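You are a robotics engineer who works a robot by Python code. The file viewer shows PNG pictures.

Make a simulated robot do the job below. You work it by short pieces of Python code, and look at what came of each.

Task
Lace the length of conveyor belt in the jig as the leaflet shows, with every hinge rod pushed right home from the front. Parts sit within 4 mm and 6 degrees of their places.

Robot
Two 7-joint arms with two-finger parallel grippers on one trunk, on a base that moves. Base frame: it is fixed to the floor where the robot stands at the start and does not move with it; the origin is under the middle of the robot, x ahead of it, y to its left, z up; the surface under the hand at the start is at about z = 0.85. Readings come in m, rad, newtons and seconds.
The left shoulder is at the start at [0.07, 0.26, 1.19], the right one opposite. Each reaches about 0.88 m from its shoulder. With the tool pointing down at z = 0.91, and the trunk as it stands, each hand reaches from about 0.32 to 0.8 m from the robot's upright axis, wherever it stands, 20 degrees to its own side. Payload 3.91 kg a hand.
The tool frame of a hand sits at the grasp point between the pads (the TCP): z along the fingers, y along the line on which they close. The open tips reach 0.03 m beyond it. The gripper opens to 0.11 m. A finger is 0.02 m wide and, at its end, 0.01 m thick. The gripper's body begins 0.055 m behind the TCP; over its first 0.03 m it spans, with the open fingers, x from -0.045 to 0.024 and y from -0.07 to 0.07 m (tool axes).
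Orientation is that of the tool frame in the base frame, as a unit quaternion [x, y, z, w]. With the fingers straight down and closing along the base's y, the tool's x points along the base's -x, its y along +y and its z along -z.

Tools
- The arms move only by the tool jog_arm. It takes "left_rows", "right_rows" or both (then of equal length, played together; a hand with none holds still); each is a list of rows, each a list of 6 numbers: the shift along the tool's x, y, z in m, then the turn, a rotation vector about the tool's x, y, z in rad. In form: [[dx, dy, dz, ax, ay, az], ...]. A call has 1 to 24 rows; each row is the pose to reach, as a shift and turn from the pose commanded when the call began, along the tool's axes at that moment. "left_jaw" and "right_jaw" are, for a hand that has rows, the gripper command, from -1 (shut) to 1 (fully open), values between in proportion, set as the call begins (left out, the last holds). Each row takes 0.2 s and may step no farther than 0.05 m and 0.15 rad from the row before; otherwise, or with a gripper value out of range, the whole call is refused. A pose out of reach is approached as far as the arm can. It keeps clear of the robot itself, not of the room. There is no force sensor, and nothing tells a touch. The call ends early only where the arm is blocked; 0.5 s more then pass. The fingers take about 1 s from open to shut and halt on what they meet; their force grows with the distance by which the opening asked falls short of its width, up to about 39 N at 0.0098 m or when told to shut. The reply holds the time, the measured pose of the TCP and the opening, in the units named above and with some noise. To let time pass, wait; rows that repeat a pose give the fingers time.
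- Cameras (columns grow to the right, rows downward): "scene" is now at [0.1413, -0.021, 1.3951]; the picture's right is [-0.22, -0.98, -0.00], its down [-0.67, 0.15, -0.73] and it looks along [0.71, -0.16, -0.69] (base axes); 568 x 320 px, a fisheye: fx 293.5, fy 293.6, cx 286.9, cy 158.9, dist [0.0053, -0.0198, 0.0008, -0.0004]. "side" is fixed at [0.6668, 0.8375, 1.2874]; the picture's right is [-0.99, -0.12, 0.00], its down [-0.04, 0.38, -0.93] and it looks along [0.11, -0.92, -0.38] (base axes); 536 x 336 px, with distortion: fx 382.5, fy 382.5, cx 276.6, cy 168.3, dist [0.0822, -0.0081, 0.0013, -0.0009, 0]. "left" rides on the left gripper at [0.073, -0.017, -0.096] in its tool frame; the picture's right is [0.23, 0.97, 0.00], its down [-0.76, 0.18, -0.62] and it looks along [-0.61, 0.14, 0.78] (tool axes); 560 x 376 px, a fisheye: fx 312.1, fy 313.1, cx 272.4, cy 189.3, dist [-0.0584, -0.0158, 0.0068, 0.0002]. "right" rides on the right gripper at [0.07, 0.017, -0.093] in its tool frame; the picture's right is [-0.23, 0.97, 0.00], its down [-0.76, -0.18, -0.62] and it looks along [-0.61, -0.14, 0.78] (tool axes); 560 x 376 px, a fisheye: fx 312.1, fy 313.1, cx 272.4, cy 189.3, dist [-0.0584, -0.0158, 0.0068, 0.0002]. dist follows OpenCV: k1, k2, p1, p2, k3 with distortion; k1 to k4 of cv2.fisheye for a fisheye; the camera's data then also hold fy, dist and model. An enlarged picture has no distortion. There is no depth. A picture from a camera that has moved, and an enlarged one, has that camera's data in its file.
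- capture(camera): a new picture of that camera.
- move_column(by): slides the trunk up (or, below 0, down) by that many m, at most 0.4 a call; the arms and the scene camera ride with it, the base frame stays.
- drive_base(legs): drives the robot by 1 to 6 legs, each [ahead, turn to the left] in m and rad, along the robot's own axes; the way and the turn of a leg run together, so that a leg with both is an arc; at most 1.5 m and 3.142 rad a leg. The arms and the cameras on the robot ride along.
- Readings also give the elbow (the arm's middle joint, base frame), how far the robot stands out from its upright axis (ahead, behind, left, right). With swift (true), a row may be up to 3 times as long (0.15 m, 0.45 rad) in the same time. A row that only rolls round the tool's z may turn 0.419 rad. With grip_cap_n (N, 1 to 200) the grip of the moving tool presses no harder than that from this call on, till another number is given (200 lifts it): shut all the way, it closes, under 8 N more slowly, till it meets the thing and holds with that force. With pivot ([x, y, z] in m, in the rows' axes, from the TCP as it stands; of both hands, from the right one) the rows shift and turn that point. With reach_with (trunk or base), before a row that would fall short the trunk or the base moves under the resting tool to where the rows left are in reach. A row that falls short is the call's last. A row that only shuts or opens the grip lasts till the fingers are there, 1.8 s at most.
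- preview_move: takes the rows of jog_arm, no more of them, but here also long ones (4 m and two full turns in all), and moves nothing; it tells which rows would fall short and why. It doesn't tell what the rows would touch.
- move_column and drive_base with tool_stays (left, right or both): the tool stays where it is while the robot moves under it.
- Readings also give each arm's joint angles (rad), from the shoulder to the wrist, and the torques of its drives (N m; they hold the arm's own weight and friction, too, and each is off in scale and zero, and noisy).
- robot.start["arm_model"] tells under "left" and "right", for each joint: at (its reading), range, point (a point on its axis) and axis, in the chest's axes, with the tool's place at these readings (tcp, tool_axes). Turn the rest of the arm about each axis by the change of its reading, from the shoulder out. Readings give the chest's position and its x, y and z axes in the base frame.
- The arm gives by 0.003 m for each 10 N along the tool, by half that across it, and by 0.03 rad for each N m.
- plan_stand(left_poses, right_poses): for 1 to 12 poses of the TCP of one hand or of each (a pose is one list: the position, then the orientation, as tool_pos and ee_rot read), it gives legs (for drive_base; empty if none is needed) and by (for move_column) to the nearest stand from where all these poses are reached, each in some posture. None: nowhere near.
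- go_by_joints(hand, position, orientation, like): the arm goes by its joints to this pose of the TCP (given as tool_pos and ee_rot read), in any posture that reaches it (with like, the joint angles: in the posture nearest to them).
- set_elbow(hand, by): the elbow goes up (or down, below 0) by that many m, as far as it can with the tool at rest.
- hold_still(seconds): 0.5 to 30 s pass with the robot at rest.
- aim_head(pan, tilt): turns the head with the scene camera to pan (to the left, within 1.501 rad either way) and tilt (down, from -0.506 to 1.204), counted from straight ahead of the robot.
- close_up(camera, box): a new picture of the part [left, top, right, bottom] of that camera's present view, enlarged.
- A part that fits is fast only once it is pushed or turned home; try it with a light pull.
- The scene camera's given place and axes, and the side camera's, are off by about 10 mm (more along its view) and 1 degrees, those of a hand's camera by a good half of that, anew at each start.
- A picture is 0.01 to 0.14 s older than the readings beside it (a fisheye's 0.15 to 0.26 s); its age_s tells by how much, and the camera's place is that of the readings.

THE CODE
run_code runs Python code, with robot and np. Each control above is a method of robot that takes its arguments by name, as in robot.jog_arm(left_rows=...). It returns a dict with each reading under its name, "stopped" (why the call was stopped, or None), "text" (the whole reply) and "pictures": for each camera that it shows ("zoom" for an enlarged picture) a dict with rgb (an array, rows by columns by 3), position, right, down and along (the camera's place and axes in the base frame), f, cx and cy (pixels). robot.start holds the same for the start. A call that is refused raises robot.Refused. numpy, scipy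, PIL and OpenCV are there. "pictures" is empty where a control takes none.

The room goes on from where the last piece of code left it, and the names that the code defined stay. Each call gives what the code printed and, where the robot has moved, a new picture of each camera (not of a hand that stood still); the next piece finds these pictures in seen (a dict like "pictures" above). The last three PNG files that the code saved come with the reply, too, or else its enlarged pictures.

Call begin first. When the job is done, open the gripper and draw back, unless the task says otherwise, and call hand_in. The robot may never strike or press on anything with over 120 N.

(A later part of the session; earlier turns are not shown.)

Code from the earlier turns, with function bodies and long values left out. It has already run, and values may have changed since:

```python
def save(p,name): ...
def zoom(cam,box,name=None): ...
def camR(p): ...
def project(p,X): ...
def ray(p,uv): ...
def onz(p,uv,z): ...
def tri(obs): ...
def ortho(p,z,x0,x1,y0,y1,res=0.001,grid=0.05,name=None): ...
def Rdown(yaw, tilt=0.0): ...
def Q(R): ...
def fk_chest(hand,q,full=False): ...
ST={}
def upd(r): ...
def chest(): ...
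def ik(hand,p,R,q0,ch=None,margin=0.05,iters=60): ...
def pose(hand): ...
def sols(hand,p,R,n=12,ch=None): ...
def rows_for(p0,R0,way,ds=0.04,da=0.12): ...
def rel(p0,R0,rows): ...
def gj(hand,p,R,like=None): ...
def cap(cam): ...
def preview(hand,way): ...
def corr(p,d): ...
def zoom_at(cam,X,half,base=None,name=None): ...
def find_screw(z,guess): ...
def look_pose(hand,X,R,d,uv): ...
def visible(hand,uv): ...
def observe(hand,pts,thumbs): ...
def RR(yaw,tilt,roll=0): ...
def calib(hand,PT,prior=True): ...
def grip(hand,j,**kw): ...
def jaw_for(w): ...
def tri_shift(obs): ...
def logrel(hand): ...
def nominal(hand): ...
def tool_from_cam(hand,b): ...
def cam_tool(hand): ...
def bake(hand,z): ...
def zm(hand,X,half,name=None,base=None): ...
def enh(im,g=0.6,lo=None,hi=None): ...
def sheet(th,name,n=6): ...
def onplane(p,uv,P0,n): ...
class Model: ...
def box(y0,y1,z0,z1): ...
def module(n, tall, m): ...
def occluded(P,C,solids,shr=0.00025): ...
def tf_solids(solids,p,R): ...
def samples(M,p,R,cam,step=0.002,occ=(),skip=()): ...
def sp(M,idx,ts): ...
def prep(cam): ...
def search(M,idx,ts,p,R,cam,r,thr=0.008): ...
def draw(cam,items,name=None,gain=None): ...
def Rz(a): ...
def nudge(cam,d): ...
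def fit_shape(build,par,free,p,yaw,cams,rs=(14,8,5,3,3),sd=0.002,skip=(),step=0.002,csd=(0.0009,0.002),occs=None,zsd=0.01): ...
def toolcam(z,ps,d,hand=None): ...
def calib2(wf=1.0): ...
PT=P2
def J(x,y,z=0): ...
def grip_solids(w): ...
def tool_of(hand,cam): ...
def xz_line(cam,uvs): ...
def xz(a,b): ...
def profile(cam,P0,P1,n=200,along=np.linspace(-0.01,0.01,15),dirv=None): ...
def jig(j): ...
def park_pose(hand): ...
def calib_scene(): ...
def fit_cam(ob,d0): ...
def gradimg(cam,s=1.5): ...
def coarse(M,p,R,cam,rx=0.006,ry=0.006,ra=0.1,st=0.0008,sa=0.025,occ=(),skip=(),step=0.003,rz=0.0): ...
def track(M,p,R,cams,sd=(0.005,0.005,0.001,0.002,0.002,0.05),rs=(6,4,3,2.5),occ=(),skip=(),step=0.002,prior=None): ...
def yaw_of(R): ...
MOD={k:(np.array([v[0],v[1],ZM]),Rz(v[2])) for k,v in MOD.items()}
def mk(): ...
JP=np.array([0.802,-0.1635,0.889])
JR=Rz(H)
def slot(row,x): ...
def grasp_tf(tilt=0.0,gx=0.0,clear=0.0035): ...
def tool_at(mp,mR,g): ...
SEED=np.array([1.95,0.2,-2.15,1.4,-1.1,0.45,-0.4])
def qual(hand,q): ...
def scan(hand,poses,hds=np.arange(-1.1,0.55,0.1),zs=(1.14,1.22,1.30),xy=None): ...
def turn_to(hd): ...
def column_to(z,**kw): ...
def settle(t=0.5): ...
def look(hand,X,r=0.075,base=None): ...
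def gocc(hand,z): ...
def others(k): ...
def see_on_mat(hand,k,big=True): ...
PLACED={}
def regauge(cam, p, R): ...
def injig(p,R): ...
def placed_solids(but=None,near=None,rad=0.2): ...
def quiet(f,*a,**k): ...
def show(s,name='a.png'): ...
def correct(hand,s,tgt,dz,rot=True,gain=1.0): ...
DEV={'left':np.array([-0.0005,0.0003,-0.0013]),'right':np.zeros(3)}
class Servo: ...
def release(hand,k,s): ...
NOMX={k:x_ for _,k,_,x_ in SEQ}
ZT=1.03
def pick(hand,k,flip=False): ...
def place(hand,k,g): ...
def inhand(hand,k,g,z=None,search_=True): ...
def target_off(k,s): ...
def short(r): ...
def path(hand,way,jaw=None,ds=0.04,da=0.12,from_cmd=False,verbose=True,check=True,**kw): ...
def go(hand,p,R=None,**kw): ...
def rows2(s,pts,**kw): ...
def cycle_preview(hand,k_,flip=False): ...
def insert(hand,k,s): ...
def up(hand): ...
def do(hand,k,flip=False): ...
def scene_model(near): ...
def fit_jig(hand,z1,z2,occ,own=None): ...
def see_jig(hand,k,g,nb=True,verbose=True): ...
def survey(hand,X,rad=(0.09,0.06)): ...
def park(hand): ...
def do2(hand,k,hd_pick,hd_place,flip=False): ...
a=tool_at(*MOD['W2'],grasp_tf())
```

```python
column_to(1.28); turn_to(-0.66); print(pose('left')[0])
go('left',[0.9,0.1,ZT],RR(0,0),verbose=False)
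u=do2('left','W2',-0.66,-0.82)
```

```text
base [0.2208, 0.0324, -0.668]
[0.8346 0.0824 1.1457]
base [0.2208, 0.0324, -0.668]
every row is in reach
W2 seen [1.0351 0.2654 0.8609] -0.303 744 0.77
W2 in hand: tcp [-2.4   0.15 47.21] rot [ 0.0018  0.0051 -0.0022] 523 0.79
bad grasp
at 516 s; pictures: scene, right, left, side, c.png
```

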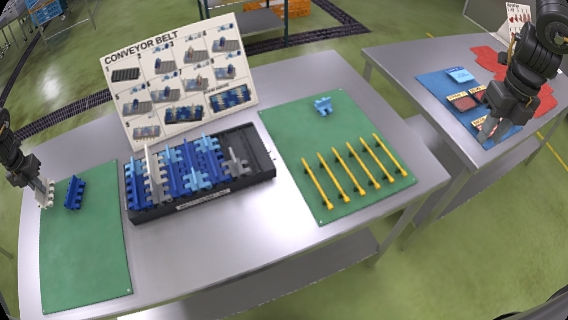

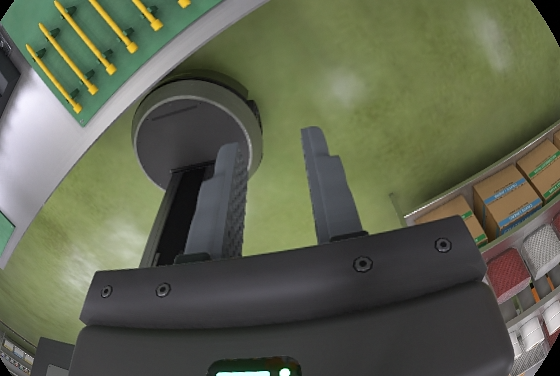

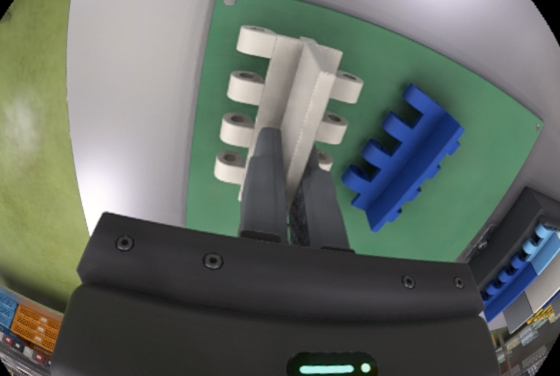

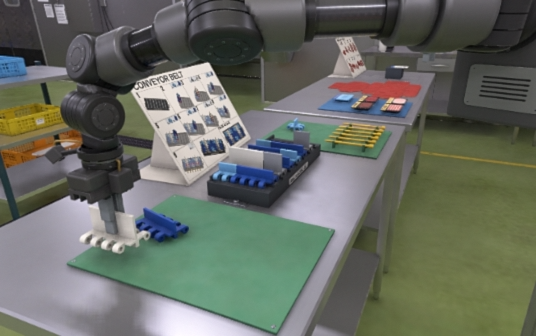

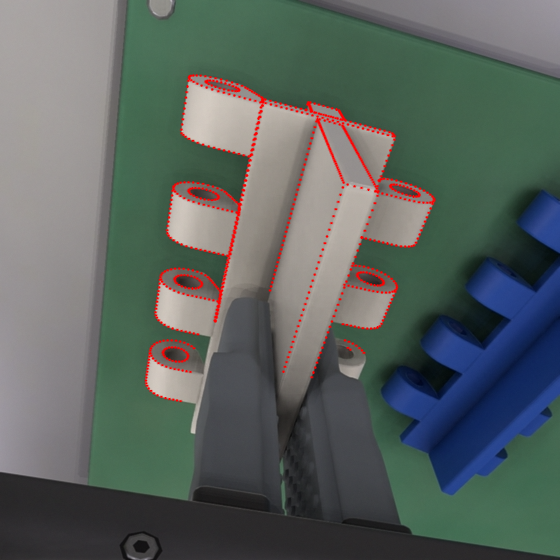

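```python
g0=grasp_tf(); g0=(g0[0]+[-0.0024,0,0.0057],g0[1]); g,im,info=inhand('left','W2',g0)
go('left',np.r_[pose('left')[0][:2],ZT],pose('left')[1],verbose=False)
go('left',[0.92,0.08,ZT+0.005],RR(0,0),verbose=False)
turn_to(-0.82); b=tool_at(*slot(6,NOMX['W2']),g)
t=preview('left',[(np.r_[b[0][:2],ZT],b[1]),b,(np.r_[b[0][:2],ZT],b[1])]); print(t,pose('left')[0])
if 'every row' in t: u=place('left','W2',g)
```

```text
W2 in hand: tcp [-2.39  0.14 47.25] rot [ 0.0018  0.0052 -0.002 ] 523 0.8
base [0.2223, 0.0322, -0.821]
every row is in reach [ 0.9138 -0.0268  1.0346]
W2 at [  32.37 -100.41   79.51] [-0.004  0.008 -0.004] grip [-2.3  0.1 47.1] 0.81 | jig [ 0.6  1.7 -2.8] 1251 0.79 0.78 | D2 [-26.  -50.6   8.3] 725 0.79 L5 [ 50.1 -51.    8.3] 570 0.69
W2 at [  27.56 -100.26   75.65] [0.004 0.005 0.004] grip [-2.4  0.1 47.1] 0.79 | jig [-0.5  1.2 -1.4] 1269 0.7 0.71 | D2 [-26.  -50.6   8. ] 677 0.75 L5 [ 50.2 -51.2   8.2] 614 0.71
W2 at [ 28.9  -99.59  28.73] [0.003 0.002 0.005] grip [-2.3  0.1 47. ] 0.8 | jig [-0.9  0.5 -2.9] 1216 0.79 0.74 | D2 [-26.1 -50.4   8.6] 523 0.79 L5 [ 50.1 -50.6   8.1] 570 0.62
W2 at [  24.47 -101.77   26.85] [0.004 0.002 0.004] grip [-2.4  0.1 47.1] 0.76 | jig [-1.1  0.2 -2.6] 1228 0.75 0.75 | D2 [-26.1 -50.3   8.7] 630 0.79 L5 [ 50.2 -50.6   8.5] 674 0.71
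W2 at [  24.58 -101.77   26.9 ] [0.004 0.    0.004] grip [-2.3  0.1 47.1] 0.79 | jig [-1.1  0.3 -2.6] 1248 0.75 0.74 | D2 [-26.1 -50.4   8.7] 631 0.78 L5 [ 50.2 -50.7   8.5] 664 0.69
  enter: offset -0.39 +- 0.61
W2 at [  25.02 -101.42   20.04] [0.004 0.001 0.004] grip [-2.3  0.1 47.1] 0.78 | jig [-1.1 -0.2 -2.9] 1245 0.76 0.75 | D2 [-26.1 -50.4   8.6] 594 0.80 L5 [ 50.2 -50.8   8.4] 667 0.69
W2 at [  25.48 -101.71    9.13] [ 0.003 -0.004  0.006] grip [-2.5  0.  46.8] 0.72 | jig [-2.4  0.7 -1.5] 1140 0.79 0.78 | D2 [-26.  -50.5   8.3] 516 0.79 L5 [ 50.2 -50.9   8.5] 647 0.72
survey: jig [-2.   1.  -1.5] 1284 0.82 
   D2 [-25.7  -50.45   9.46] [ 0.004 -0.006 -0.002] n655 0.80
   L5 [ 50.45 -50.9    9.69] [ 0.005 -0.001  0.001] n735 0.77
   G2 [ -51.89 -101.5     7.96] [-0.    -0.001  0.   ] n253 0.82
   W2 [  25.56 -101.67    9.63] [-0.002 -0.002  0.005] n1235 0.69
at 535 s; pictures: scene, right, left, side, a.png, b.png
```

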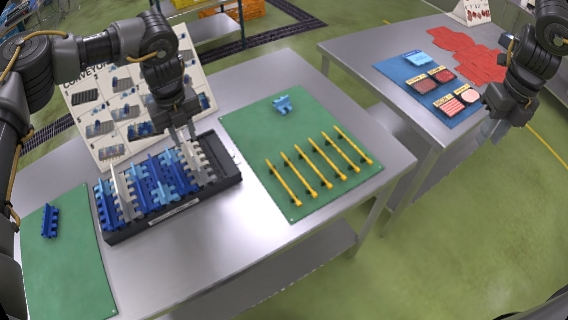

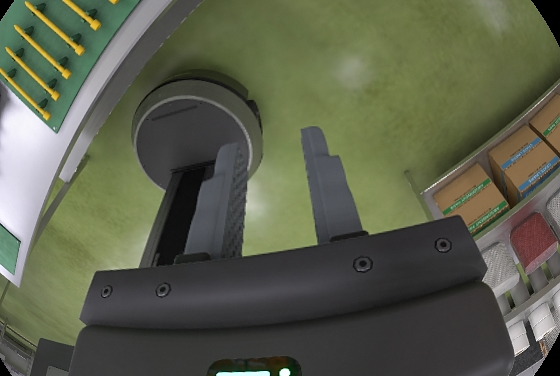

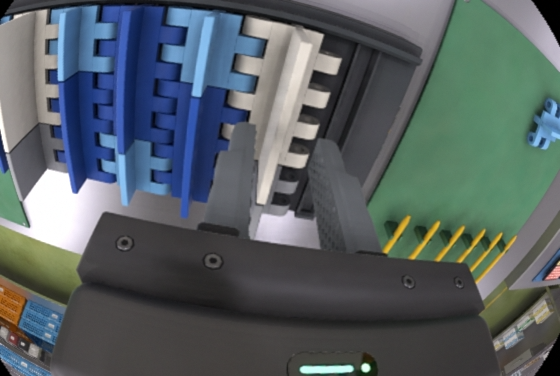

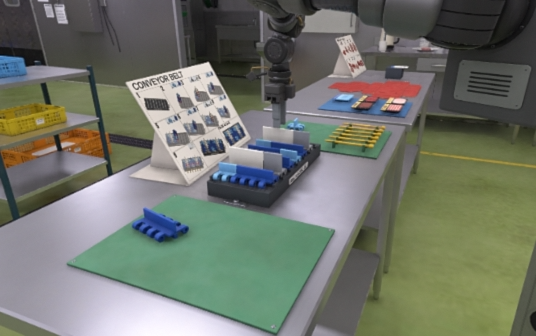

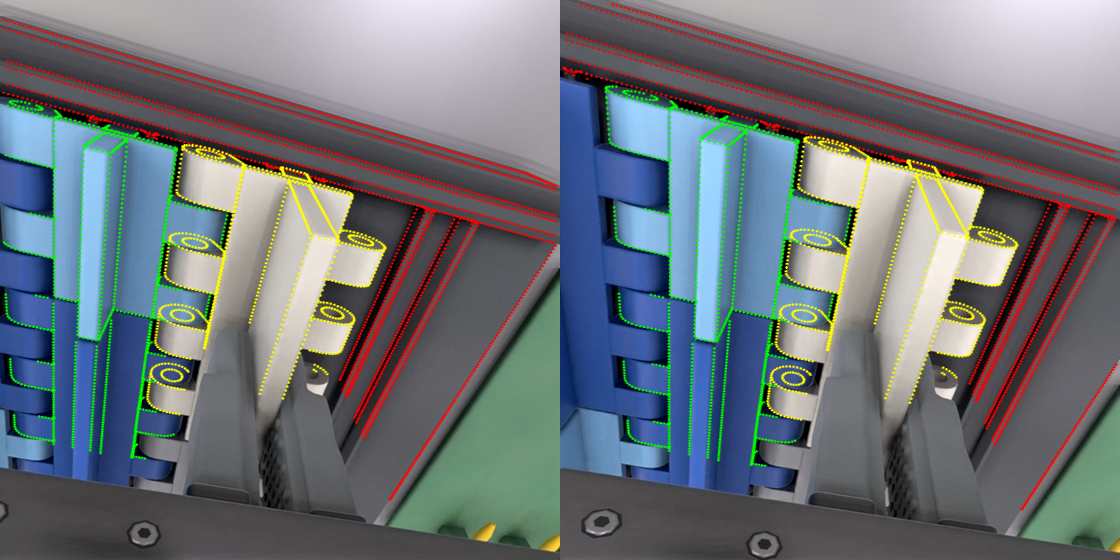

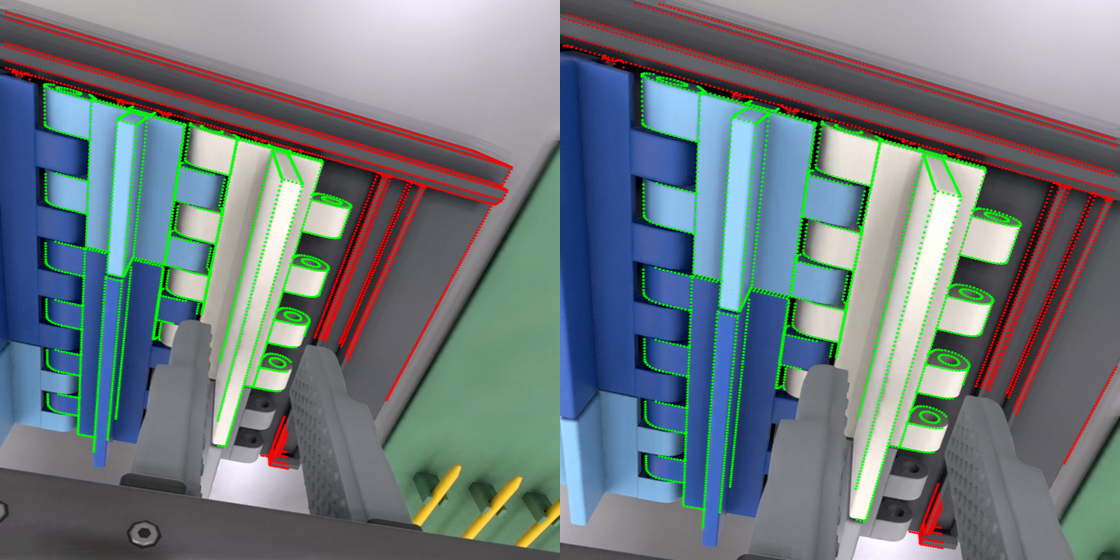

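```python
def fit_jig(hand,z1,z2,occ,own=None,near=None):
    sd=(0.003,0.003,0.002,0.003,0.003,0.005); tp=tool_of(hand,z1)[0]; SM=scene_model(tp if near is None else near)
    starts=[coarse(SM,JP+DEV[hand],JR,z1,rx=0.004,ry=0.004,ra=0.0,rz=0.0025,st=0.0007,occ=own,step=0.005)[0],JP+DEV[hand]]
    for dx,dy in ((0.002,0),(-0.002,0),(0,0.0017),(0,-0.0017),(0.002,0.002),(-0.002,0.002),(0.002,-0.002),(-0.002,-0.002)): starts.append(JP+DEV[hand]+JR@[dx,dy,0])
    best=None
    for i,p in enumerate(starts):
        p,R,info=track(SM,p,JR,[z1],sd=sd,occ=own,step=0.005,rs=(5,4,3,2.5),prior=(JP,JR)); sc=info['n']*info['inl']
        if best is None or sc>best[0]: best=(sc,p,R,info)
        if i>=3 and best[3]['inl']>0.72: break
    p,R,info=track(SM,best[1],best[2],[z1,z2],sd=sd,occ=own,step=0.003,rs=(2.5,2.5),prior=(JP,JR)); info['all']=info['inl']; info['inl']=round(info['inl']+0.12,2)
    if info['inl']>0.8: DEV[hand]=0.6*DEV[hand]+0.4*(p-JP)
    return p,R,info
PLACED['W2']=(J(0.0253,-0.1016,0.0084),JR)
up('left'); turn_to(-0.62)
go('left',[0.9,0.05,ZT],RR(0,0),verbose=False)
u=do2('left','D5',-0.62,-0.88)
```

```text
base [0.2221, 0.0294, -0.614]
base [0.2221, 0.0294, -0.614]
every row is in reach
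D5 seen [0.9907 0.1762 0.8616] -0.542 658 0.7
D5 in hand: tcp [ 1.21  0.4  40.69] rot [-0.0024  0.004   0.0012] 486 0.81
base [0.2218, 0.0265, -0.88]
every row is in reach
D5 at [ -26.18 -150.89   44.7 ] [-0.001  0.003 -0.001] grip [ 1.2  0.5 40.7] 0.85 | jig [-1.8  0.7 -0.8] 1791 0.78 0.66 | G2 [ -51.4 -101.3    8.4] 395 0.73 W2 [  25.2 -101.5    8.2] 744 0.66
D5 at [ -24.53 -154.     27.24] [ 0.    -0.011  0.006] grip [ 1.2  0.4 40.5] 0.81 | jig [-1.7 -0.2 -0.5] 1599 0.79 0.67 | G2 [ -51.4 -101.3    8.4] 340 0.75 W2 [  25.3 -101.7    8.6] 857 0.77
D5 at [ -25.62 -152.34   27.51] [ 0.003 -0.008  0.005] grip [ 1.2  0.4 40.5] 0.81 | jig [-1.9  0.9 -1.4] 1604 0.8 0.68 | G2 [ -51.2 -101.5    8.4] 343 0.68 W2 [  25.2 -101.6    8.2] 775 0.67
  enter: offset -0.21 +- 0.79
D5 at [ -25.76 -152.     19.78] [-0.003 -0.008  0.005] grip [ 1.2  0.4 40.6] 0.8 | jig [-1.4 -0.1 -2.1] 1518 0.81 0.69 | G2 [ -51.2 -101.3    8.4] 337 0.80 W2 [  25.3 -101.6    8.5] 798 0.74
D5 at [ -25.78 -152.37    8.78] [ 0.004 -0.003  0.006] grip [ 1.2  0.6 40.4] 0.73 | jig [-2.5  1.6 -1.4] 1330 0.79 0.67 | G2 [ -51.3 -101.2    8.4] 275 0.82 W2 [  25.3 -101.7    8.6] 750 0.74
survey: jig [-1.4  0.2 -1.9] 2865 0.82 
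   G2 [ -51.41 -101.25    8.17] [0.004 0.007 0.002] n409 0.70
   W2 [  25.25 -101.51    8.65] [-0.001 -0.003 -0.   ] n928 0.69
   D5 [ -25.69 -152.38    8.72] [-0.002 -0.009  0.009] n1149 0.68
at 561 s; pictures: scene, right, left, side, c.png, a.png, b.png
```

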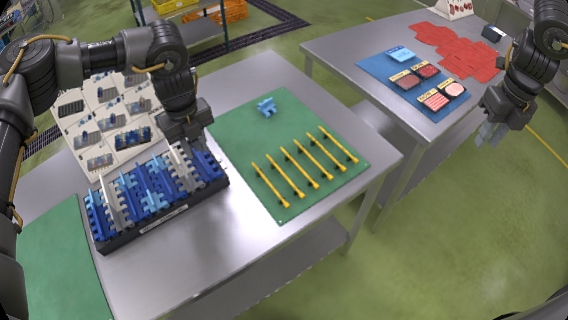

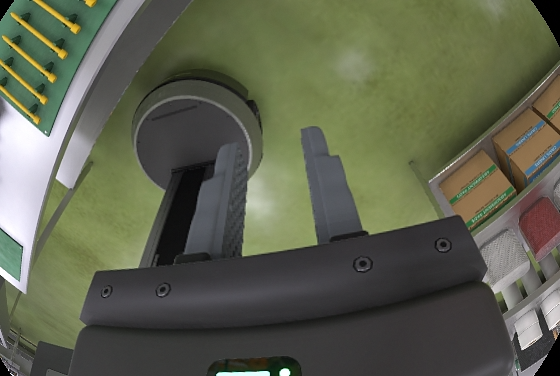

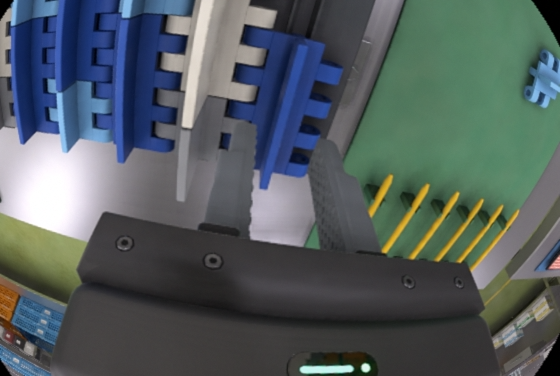

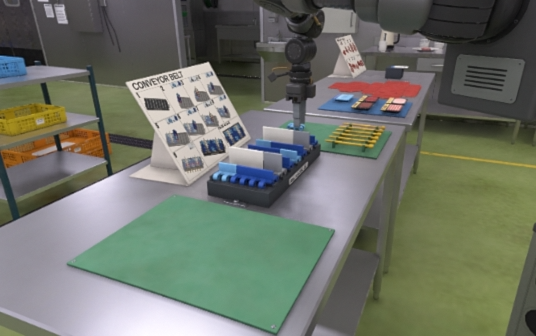

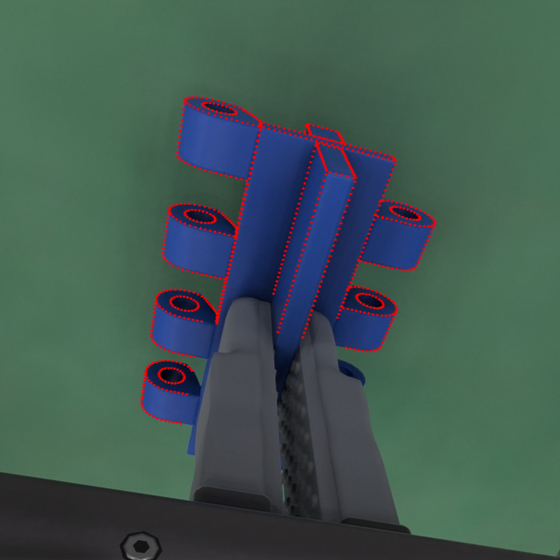

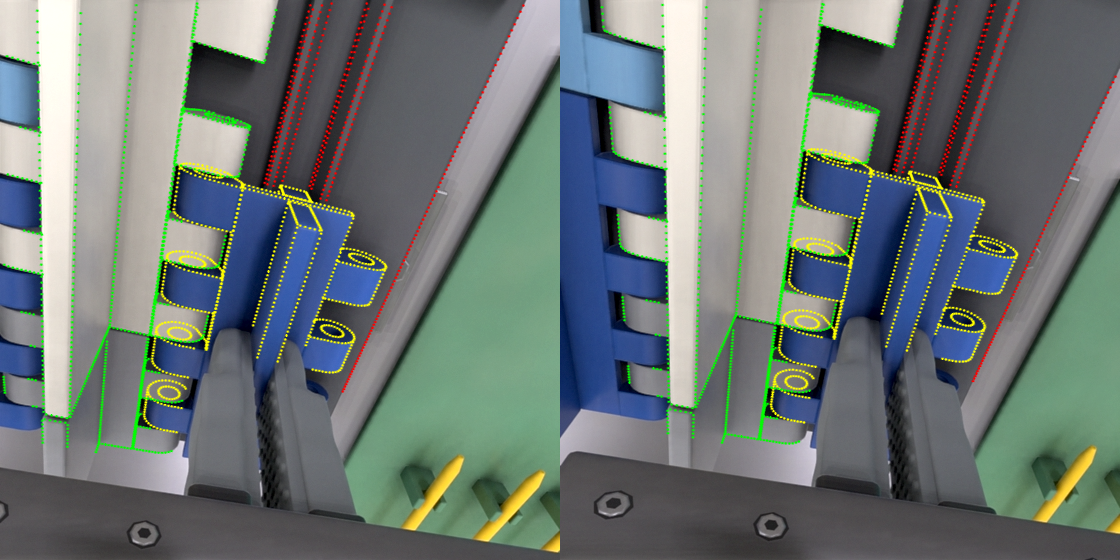

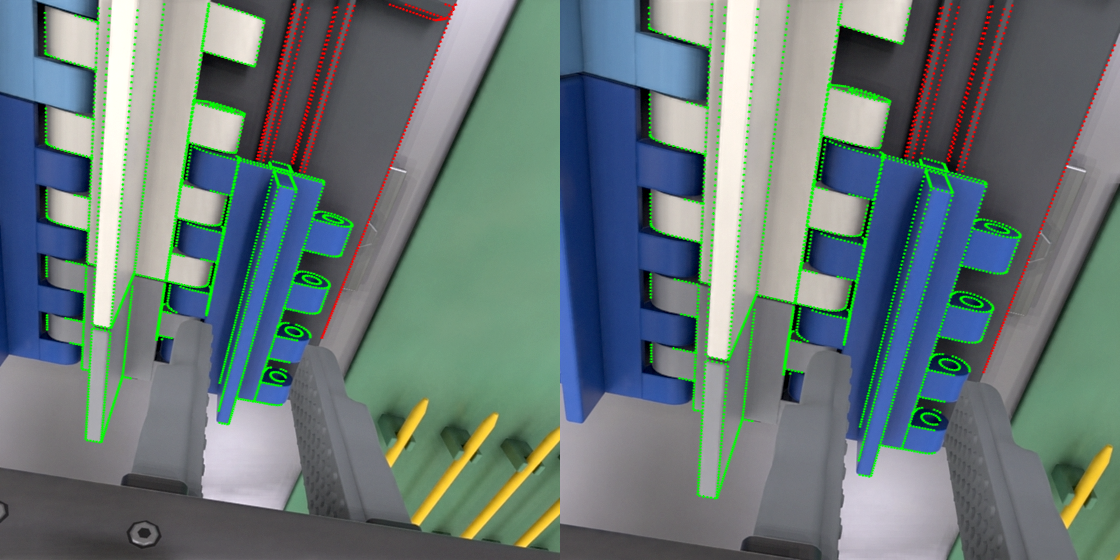

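```python
park('left'); turn_to(0.18); column_to(1.25)
u=do2('right','L4',0.18,0.05)
```

```text
base [0.2225, 0.0314, 0.217]
base [0.2225, 0.0314, 0.217]
every row is in reach
L4 seen [ 0.763  -0.5955  0.8626] -1.717 429 0.82
L4 in hand: tcp [ 0.68 -0.05 40.31] rot [-0.002  -0.0063 -0.0019] 298 0.85
base [0.2235, 0.0305, 0.05]
every row is in reach
L4 at [  53.87 -151.97   54.46] [-0.    -0.002 -0.003] grip [ 0.7 -0.  40.3] 0.9 | jig [0.6 0.3 0. ] 2665 0.95 0.83 | W2 [  25.1 -101.6    8.3] 505 0.89
L4 at [  53.04 -151.78   52.14] [-0.     0.    -0.004] grip [ 0.6 -0.  40.3] 0.89 | jig [0.1 0.7 0.9] 2630 0.93 0.81 | W2 [  25.1 -101.6    8.4] 536 0.85
L4 at [  52.72 -151.86   29.19] [ 0.001 -0.    -0.005] grip [ 0.7 -0.1 40.4] 0.85 | jig [-0.2 -1.5 -1.8] 1885 0.93 0.81 | W2 [  24.9 -101.     8.1] 459 0.88
L4 at [  51.13 -153.31   25.53] [ 0.    -0.001 -0.004] grip [ 0.7 -0.1 40.4] 0.87 | jig [ 0.5 -0.5 -1.5] 1775 0.95 0.83 | W2 [  24.9 -101.1    8.1] 466 0.89
  enter: offset -0.16 +- 0.63
L4 at [  49.7  -151.66   18.52] [-0.001  0.002 -0.003] grip [ 0.6 -0.  40.4] 0.81 | jig [-0.4 -0.3 -0.7] 1591 0.93 0.81 | W2 [  24.9 -101.     8. ] 453 0.89 D5 [ -26.5 -152.3    8.4] 72 0.96
L4 at [  50.07 -151.82    8.54] [-0.003  0.006 -0.003] grip [ 0.6 -0.1 40.7] 0.81 | jig [-0.5  1.4  0.2] 1428 0.94 0.82 | W2 [  25.  -101.4    8.2] 490 0.86 D5 [ -26.5 -152.3    8.4] 68 0.96
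L4 at [  51.29 -152.27    8.89] [ 0.001  0.004 -0.004] grip [ 0.5  0.  40.3] 0.91 | jig [ 0.2 -0.5 -1. ] 1388 0.94 0.82 | W2 [  25.  -101.5    8.3] 484 0.91 D5 [ -26.5 -152.2    8.4] 66 0.97
L4 at [  51.39 -152.22    9.06] [ 0.002  0.003 -0.005] grip [ 0.4  0.1 40.2] 0.9 | jig [ 0.2 -0.4 -1. ] 1392 0.95 0.83 | W2 [  25.  -101.5    8.3] 484 0.87 D5 [ -26.5 -152.2    8.4] 66 0.97
survey: jig [-0.4  0.5 -0.4] 3085 0.93 
   W2 [  24.99 -101.43    8.26] [ 0.001  0.005 -0.001] n550 0.86
   D5 [ -27.7  -152.13    7.04] [-0.003  0.016  0.007] n408 0.87
   L4 [  51.33 -152.12    8.59] [-0.001  0.005  0.001] n716 0.85
at 597 s; pictures: scene, right, left, side, c.png, a.png, b.png
```

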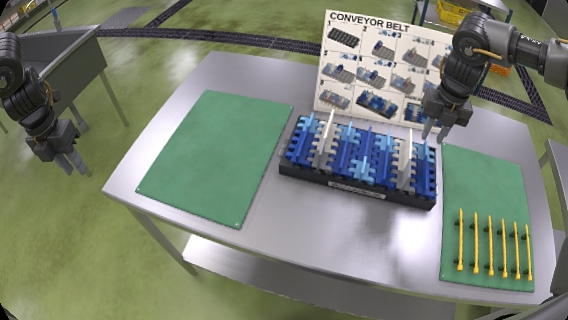

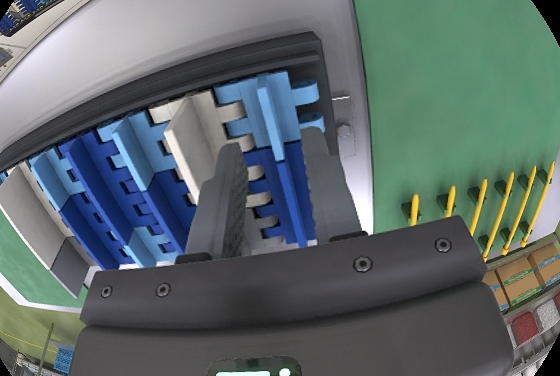

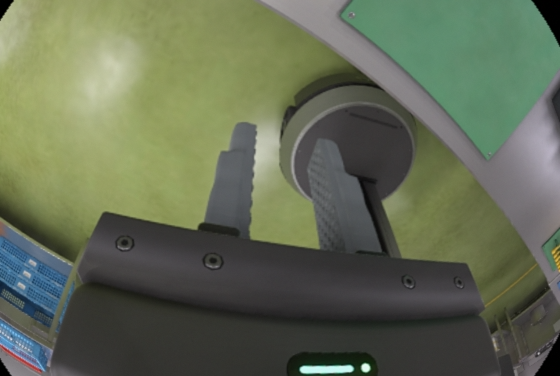

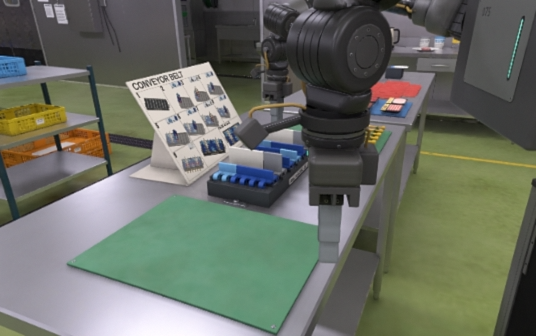

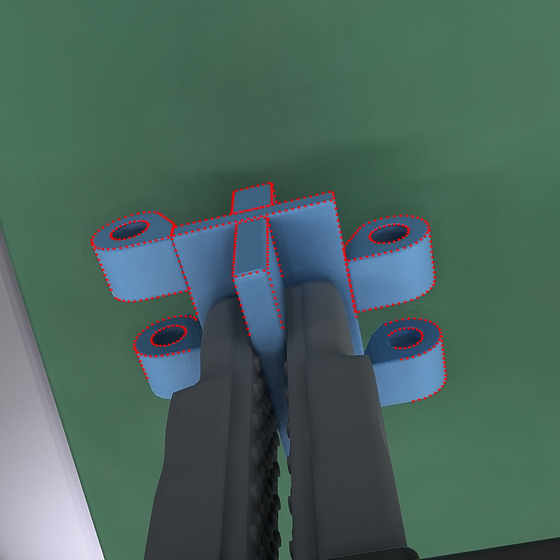

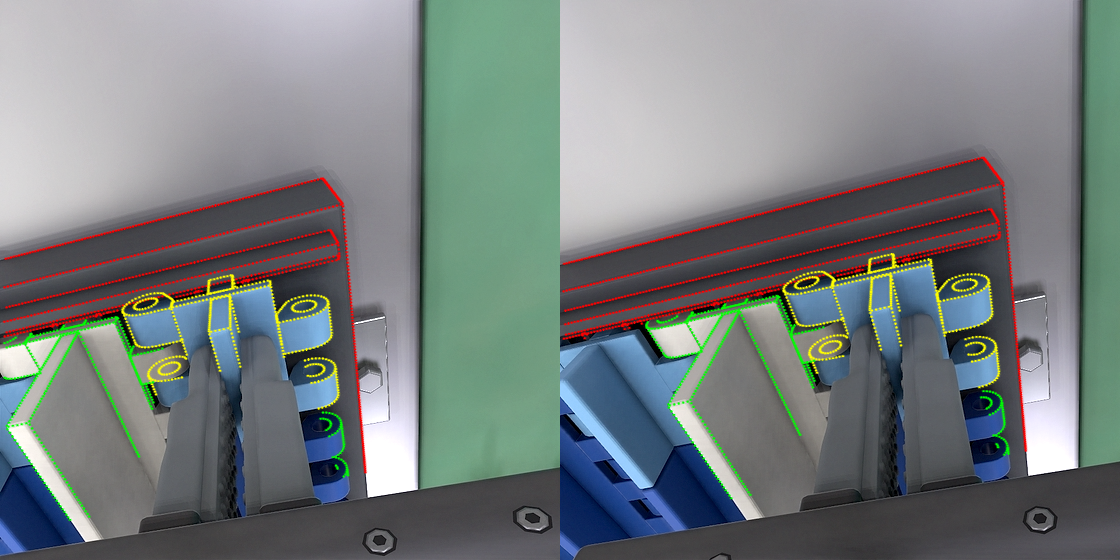

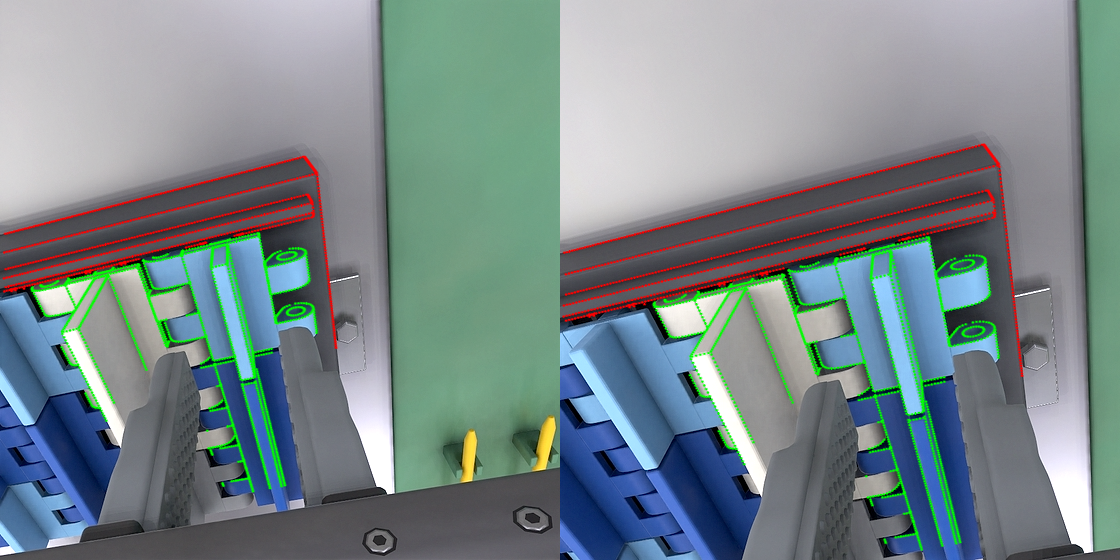

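```python
up('right'); turn_to(-0.1)
X=np.array([0.572,-0.378,0.88]); RV=[]; th=[]
go('right',[0.64,-0.38,ZT],RR(0,0),verbose=False)
for XX,yaw,tilt,d,uv,r_ in ((X,0,-0.25,0.28,(280,110),0.10),(X,1.5,0.1,0.25,(280,140),0.10),(X,-1.5,0.1,0.25,(280,140),0.10),(X+JR@[0.07,0,0],0,-0.25,0.2,(280,90),0.035),(X+JR@[-0.06,0,0],0,0,0.22,(280,150),0.035)):
    R=RR(yaw,tilt); p=look_pose('right',XX,R,d,uv); t=preview('right',[(p,R)]); print(p.round(3),t)
    if 'every row' not in t or p[2]<0.95: continue
    go('right',p,R,verbose=False); settle(); z=look('right',XX,r_); RV.append(z); th.append(z['rgb'])
sheet(th[:3],'a.png',3); sheet(th[3:],'b.png',2)
zs=zm('scene',J(0,0,0.01),85); zl=zm('scene',[0.965,-0.38,0.91],36); sheet([zs['rgb'],zl['rgb']],'c.png',2)
```

```text
base [0.2173, 0.0277, -0.099]
[ 0.572 -0.381  1.048] every row is in reach
[ 0.6   -0.321  0.999] every row is in reach
[ 0.552 -0.439  0.999] every row is in reach
[ 0.617 -0.386  0.971] every row is in reach
[ 0.555 -0.377  0.975] every row is in reach
at 618 s; pictures: scene, right, left, side, a.png, b.png, c.png
```

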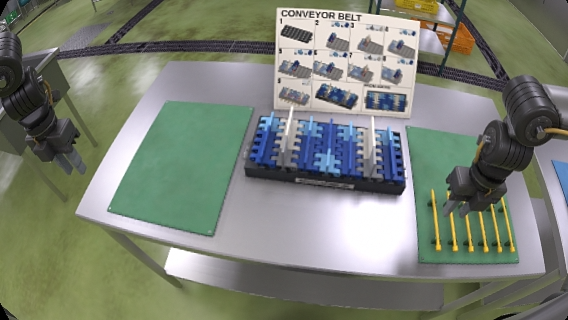

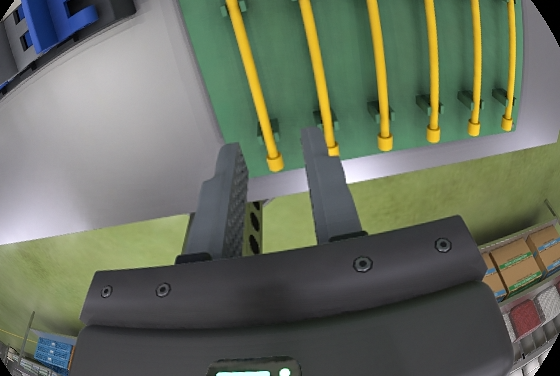

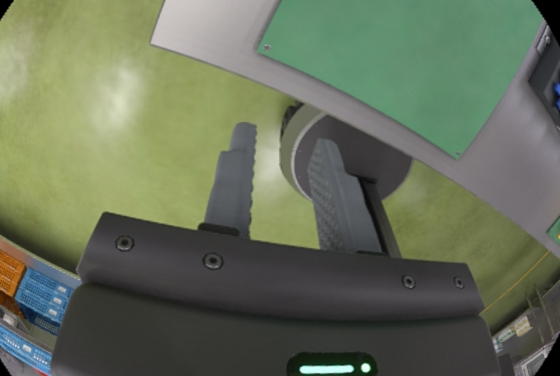

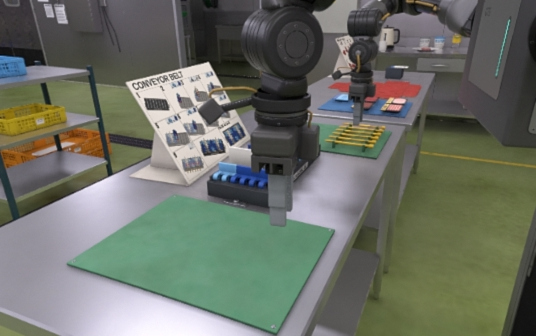

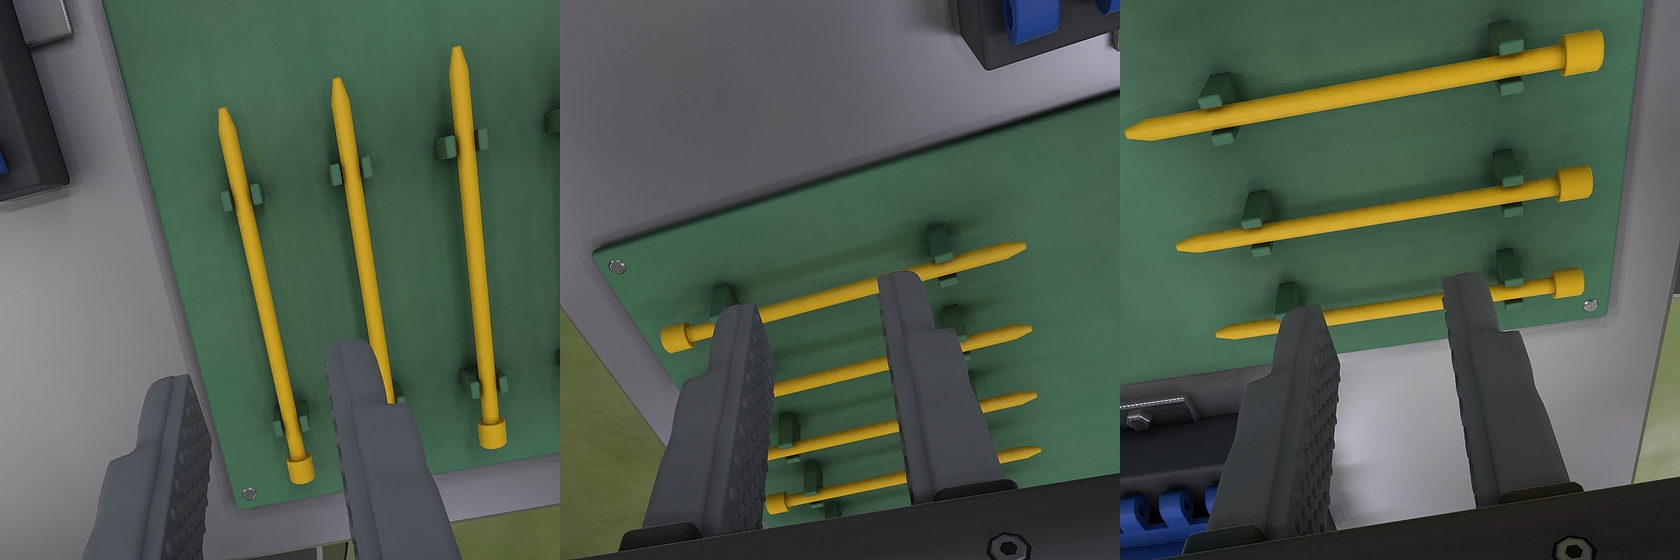

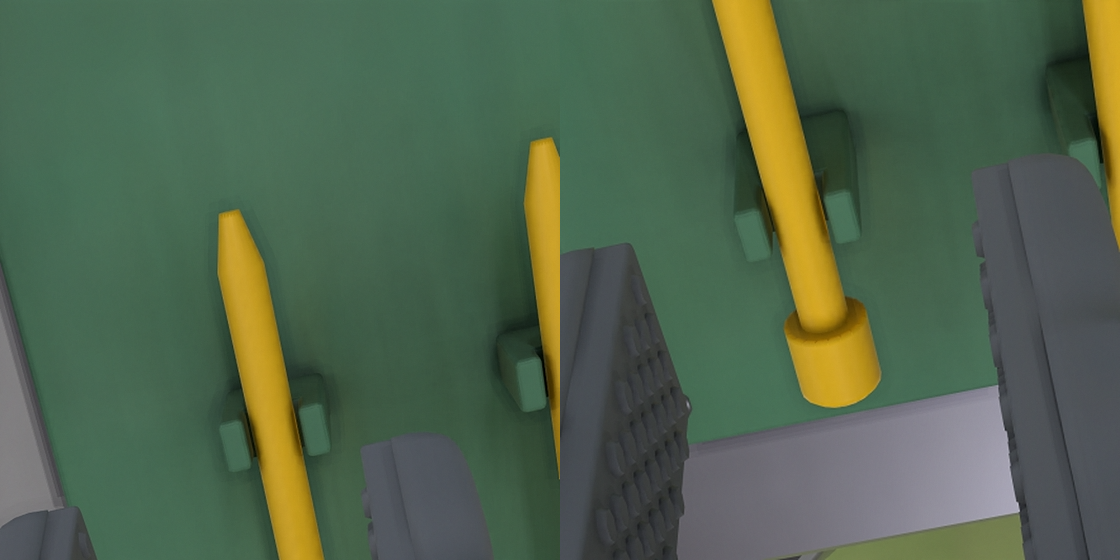

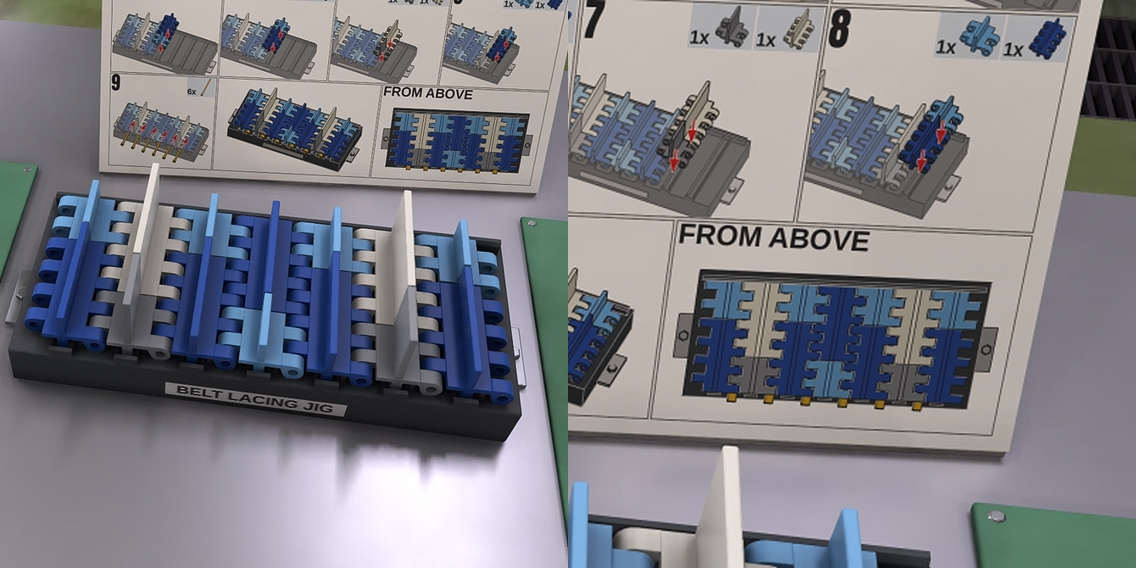

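```python
RP=dict(Ls=0.15,rs=0.0033,lt=0.01,rt=0.0015,lh=0.011,rh=0.006)
def rod(m,n=24):
    M=Model(); an=np.arange(n)*2*np.pi/n+0.05; c=np.c_[np.cos(an),np.sin(an)]
    M.prism(c*m['rh'],-m['lh'],0,smooth=[1]*n,tag='head'); k0=len(M.E)
    M.prism(c*m['rs'],0,m['Ls']-m['lt'],edges=False)
    am=an+np.pi/n; N=np.c_[np.zeros(n),np.cos(am),np.sin(am)]; sl=(m['rs']-m['rt'])/m['lt']; Nc=N+[sl,0,0]; Nc/=np.linalg.norm(Nc,axis=1)[:,None]; ex=np.array([1.,0,0])
    P=lambda x,r,i:np.r_[x,c[i%n]*r]
    for i in range(n):
        M.add(P(0,m['rs'],i),P(m['Ls']-m['lt'],m['rs'],i),N[i-1],N[i],1,'shaft')
        M.add(P(m['Ls']-m['lt'],m['rs'],i),P(m['Ls'],m['rt'],i),Nc[i-1],Nc[i],1,'cone')
        M.add(P(m['Ls'],m['rt'],i),P(m['Ls'],m['rt'],i+1),Nc[i],ex,1,'tip')
    M.done(); M.kind[:k0]=1
    return M
tip,e=tri([(RV[0],np.array((223,108))),(RV[1],np.array((1026-560,246))),(RV[2],np.array((1215-1120,335))),(RV[3],np.array((229,212)))]); print(tip,e)
hd_,e=tri([(RV[0],np.array((300,470))),(RV[1],np.array((677-560,338))),(RV[2],np.array((1568-1120,283))),(RV[4],np.array((833-560,352)))]); print(hd_,e,np.linalg.norm(tip-hd_))
yr=np.arctan2(*(tip-hd_)[1::-1]); p0=hd_+Rz(yr)@[0.0055,0,0]; RP['Ls']=np.linalg.norm(tip-hd_)-0.0055
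occs=[tf_solids(grip_solids(0.03),*tool_of('right',c_)) for c_ in RV]
pr,yr,RP2,cs=fit_shape(rod,RP,[],p0,yr,RV,rs=(14,10,6),occs=occs,step=0.001)
pr,yr,RP2,cs=fit_shape(rod,RP,['Ls','rs','lt','rt','lh','rh'],pr,yr,cs,rs=(8,6,4,3),occs=occs,step=0.001)
MR=rod(RP2); th=[draw(c_,[(MR,pr,Rz(yr))]) for c_ in cs]; sheet(th[:3],'a.png',3); sheet(th[3:],'b.png',2)
```

```text
[ 0.65233486 -0.39968948  0.87642015] [array([-0.6,  0.7]), array([ 1. , -1.2]), array([-0.2,  0.5]), array([6.1, 1.5])]
[ 0.50236065 -0.35267894  0.87540387] [array([0.8, 0. ]), array([-0.5, -1. ]), array([-2.3,  0.1]), array([1.9, 6.2])] 0.15717279375805693
n 1182 med 0.44
pose [ 0.508  -0.3546  0.8756 -0.3022] {}
n 1174 med 0.05
pose [ 0.5081 -0.3547  0.8756 -0.302 ] {'Ls': (np.float64(151.36), np.float64(0.62)), 'rs': (np.float64(3.49), np.float64(0.03)), 'lt': (np.float64(8.02), np.float64(0.51)), 'rt': (np.float64(1.49), np.float64(0.13)), 'lh': (np.float64(11.0), np.float64(0.17)), 'rh': (np.float64(5.94), np.float64(0.06))}
at 618 s; pictures: a.png, b.png
```

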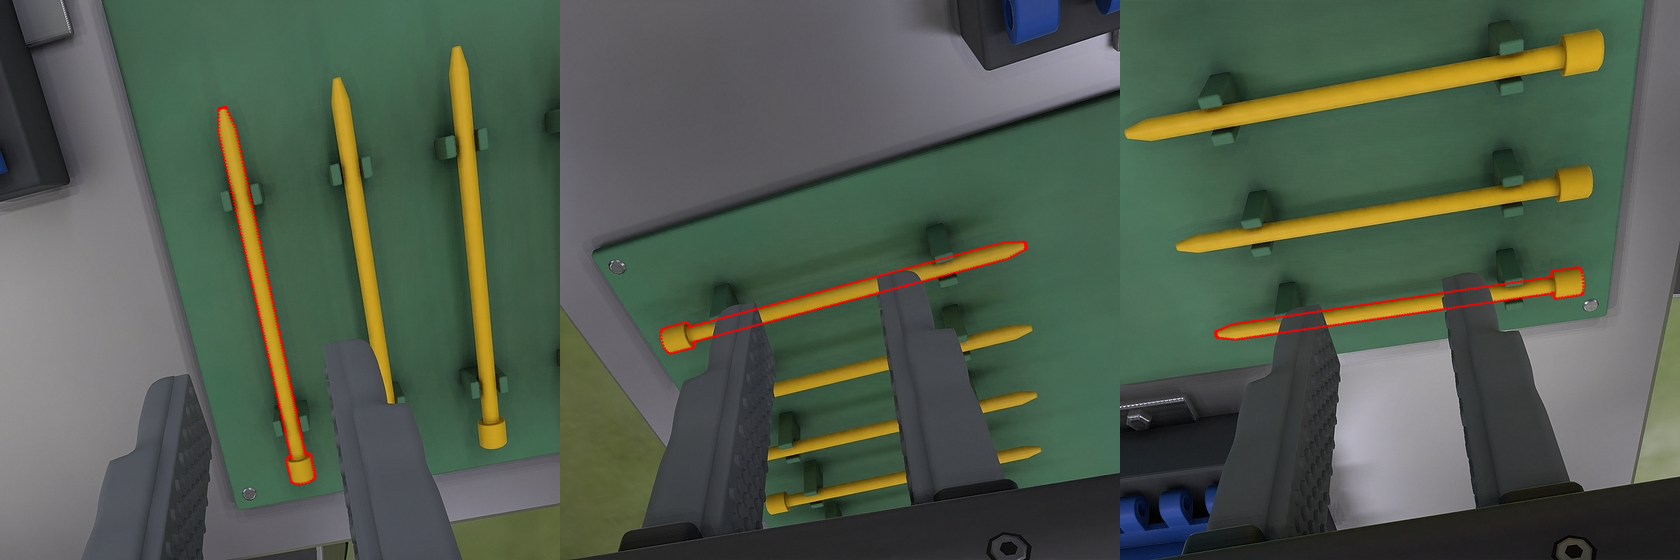

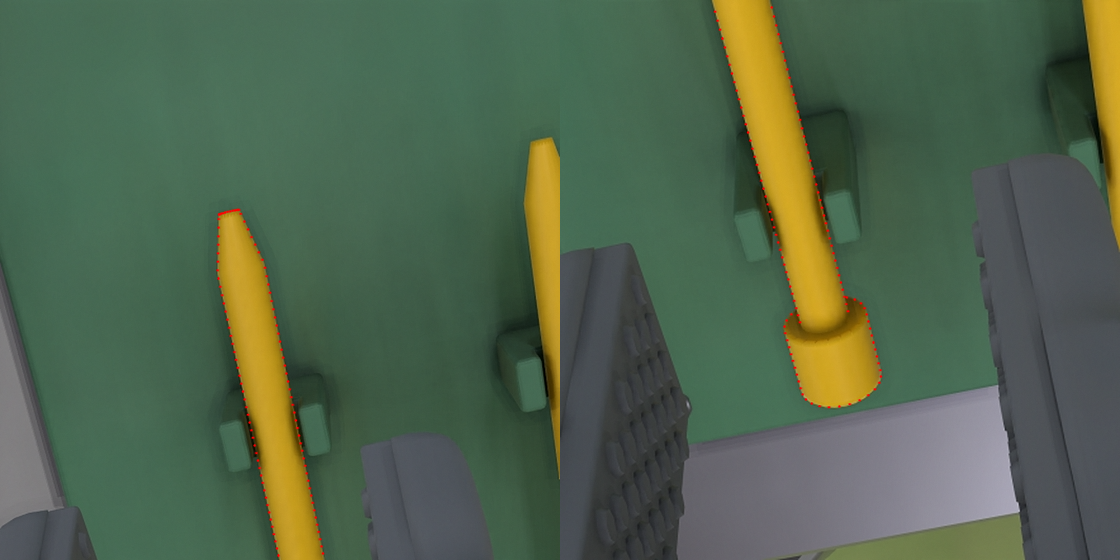

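```python
RP=RP2; MR=rod(RP); LS=RP['Ls']
ROD={i:(np.array([0.5081,-0.3547,0.8756])+Rz(-0.3036)@[0,-0.045*i,0],Rz(-0.3036)) for i in range(6)}
HY=[(2.5-i)*0.0508 for i in range(6)]
GX=0.047
def rod_grasp(gx=GX,below=0.008):
    Rt=Rdown(np.pi,0); return np.array([gx,0,0.03-below]),Rt
up('right'); go('right',[0.62,-0.42,1.06],RR(0,0),verbose=False)
column_to(1.27); turn_to(0.0)
gr=rod_grasp()
for i in range(6):
    a=tool_at(*ROD[i],gr); b=tool_at(J(-0.076-0.008-LS,HY[i],0.008),JR,gr); c=tool_at(J(-0.076-0.05,HY[i],0.008),JR,gr); hi=lambda q:(np.r_[q[0][:2],0.99],q[1])
    print(i,a[0].round(3),b[0].round(3),preview('right',[hi(a),a,hi(a),hi(b),b,c,hi(c)]))
for p in ([0.86,0.36,1.12],[0.5,0.6,1.12]): print(preview('left',[(np.array(p),Rdown(np.pi,0))]))
print(pose('left')[0])
```

```text
base [0.2224, 0.0299, -0.0]
0 [ 0.553 -0.369  0.898] [0.66  0.014 0.919] every row is in reach
1 [ 0.539 -0.412  0.898] [ 0.645 -0.034  0.919] every row is in reach
2 [ 0.526 -0.455  0.898] [ 0.63  -0.083  0.919] every row is in reach
3 [ 0.513 -0.498  0.898] [ 0.615 -0.131  0.919] right hand would fall short: row 1, 2, 3, 4, 5, 6, 7 (row 1: joint 3, 5 at its end (1 is at the shoulder); short by 0.05 m and 0.017 rad; another posture of the arm reaches the last pose; with reach_with the robot looks for a place from which the rows are in reach)
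4 [ 0.499 -0.541  0.898] [ 0.599 -0.18   0.919] right hand would fall short: row 1, 2, 3, 4 (row 1: joint 3, 5 at its end (1 is at the shoulder); short by 0.092 m and 0.035 rad; another posture of the arm reaches the last pose; with reach_with the robot looks for a place from which the rows are in reach)
5 [ 0.486 -0.583  0.898] [ 0.584 -0.228  0.919] right hand would fall short: row 1, 2, 3, 4 (row 1: joint 3, 5 at its end (1 is at the shoulder); short by 0.133 m and 0.052 rad; another posture of the arm reaches the last pose; with reach_with the robot looks for a place from which the rows are in reach)
every row is in reach
left hand would fall short: row 1 (row 1: joint 3, 5 at its end (1 is at the shoulder); short by 0.119 m and 0.0 rad; another posture of the arm reaches the last pose; with reach_with the robot looks for a place from which the rows are in reach)
[0.6742 0.4491 1.0622]
at 622 s; pictures: scene, right, left, side
```

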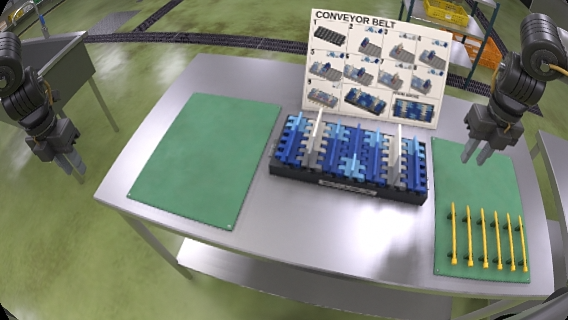

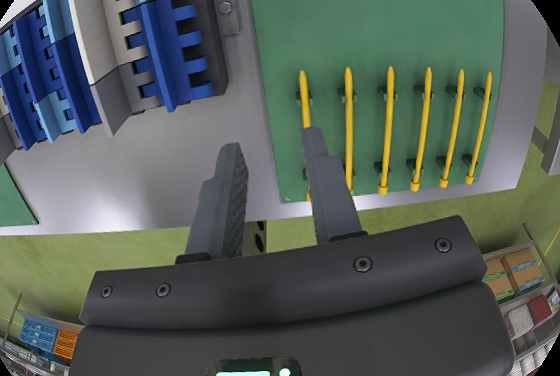

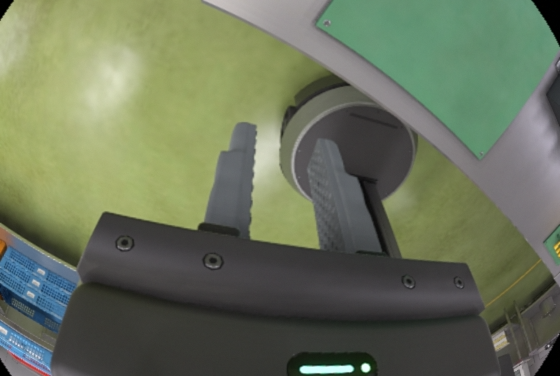

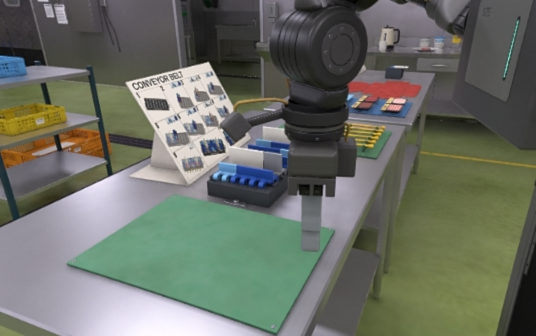

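```python
go('left',[0.85,0.37,1.12],Rdown(np.pi,0),verbose=False); settle()
b=cap('side'); ob=[]; th=[]
for k_ in 'AB':
    z=zoom_at('side',PT[k_],45,b); th.append(z['rgb']); ob.append(z)
zs=zoom_at('side',J(-0.05,0.03,0.01),50,b); th.append(zs['rgb']); ob.append(zs)
sheet(th,'a.png',3); print([project(z,X) for z,X in zip(ob,(PT['A'],PT['B'],J(-0.0829,0.1945,0)))])
```

```text
[array([268.10474176, 166.74132739]), array([268.29141976, 309.77595358]), array([218.19340817, 266.5865555 ])]
at 624 s; pictures: scene, left, side, a.png
```

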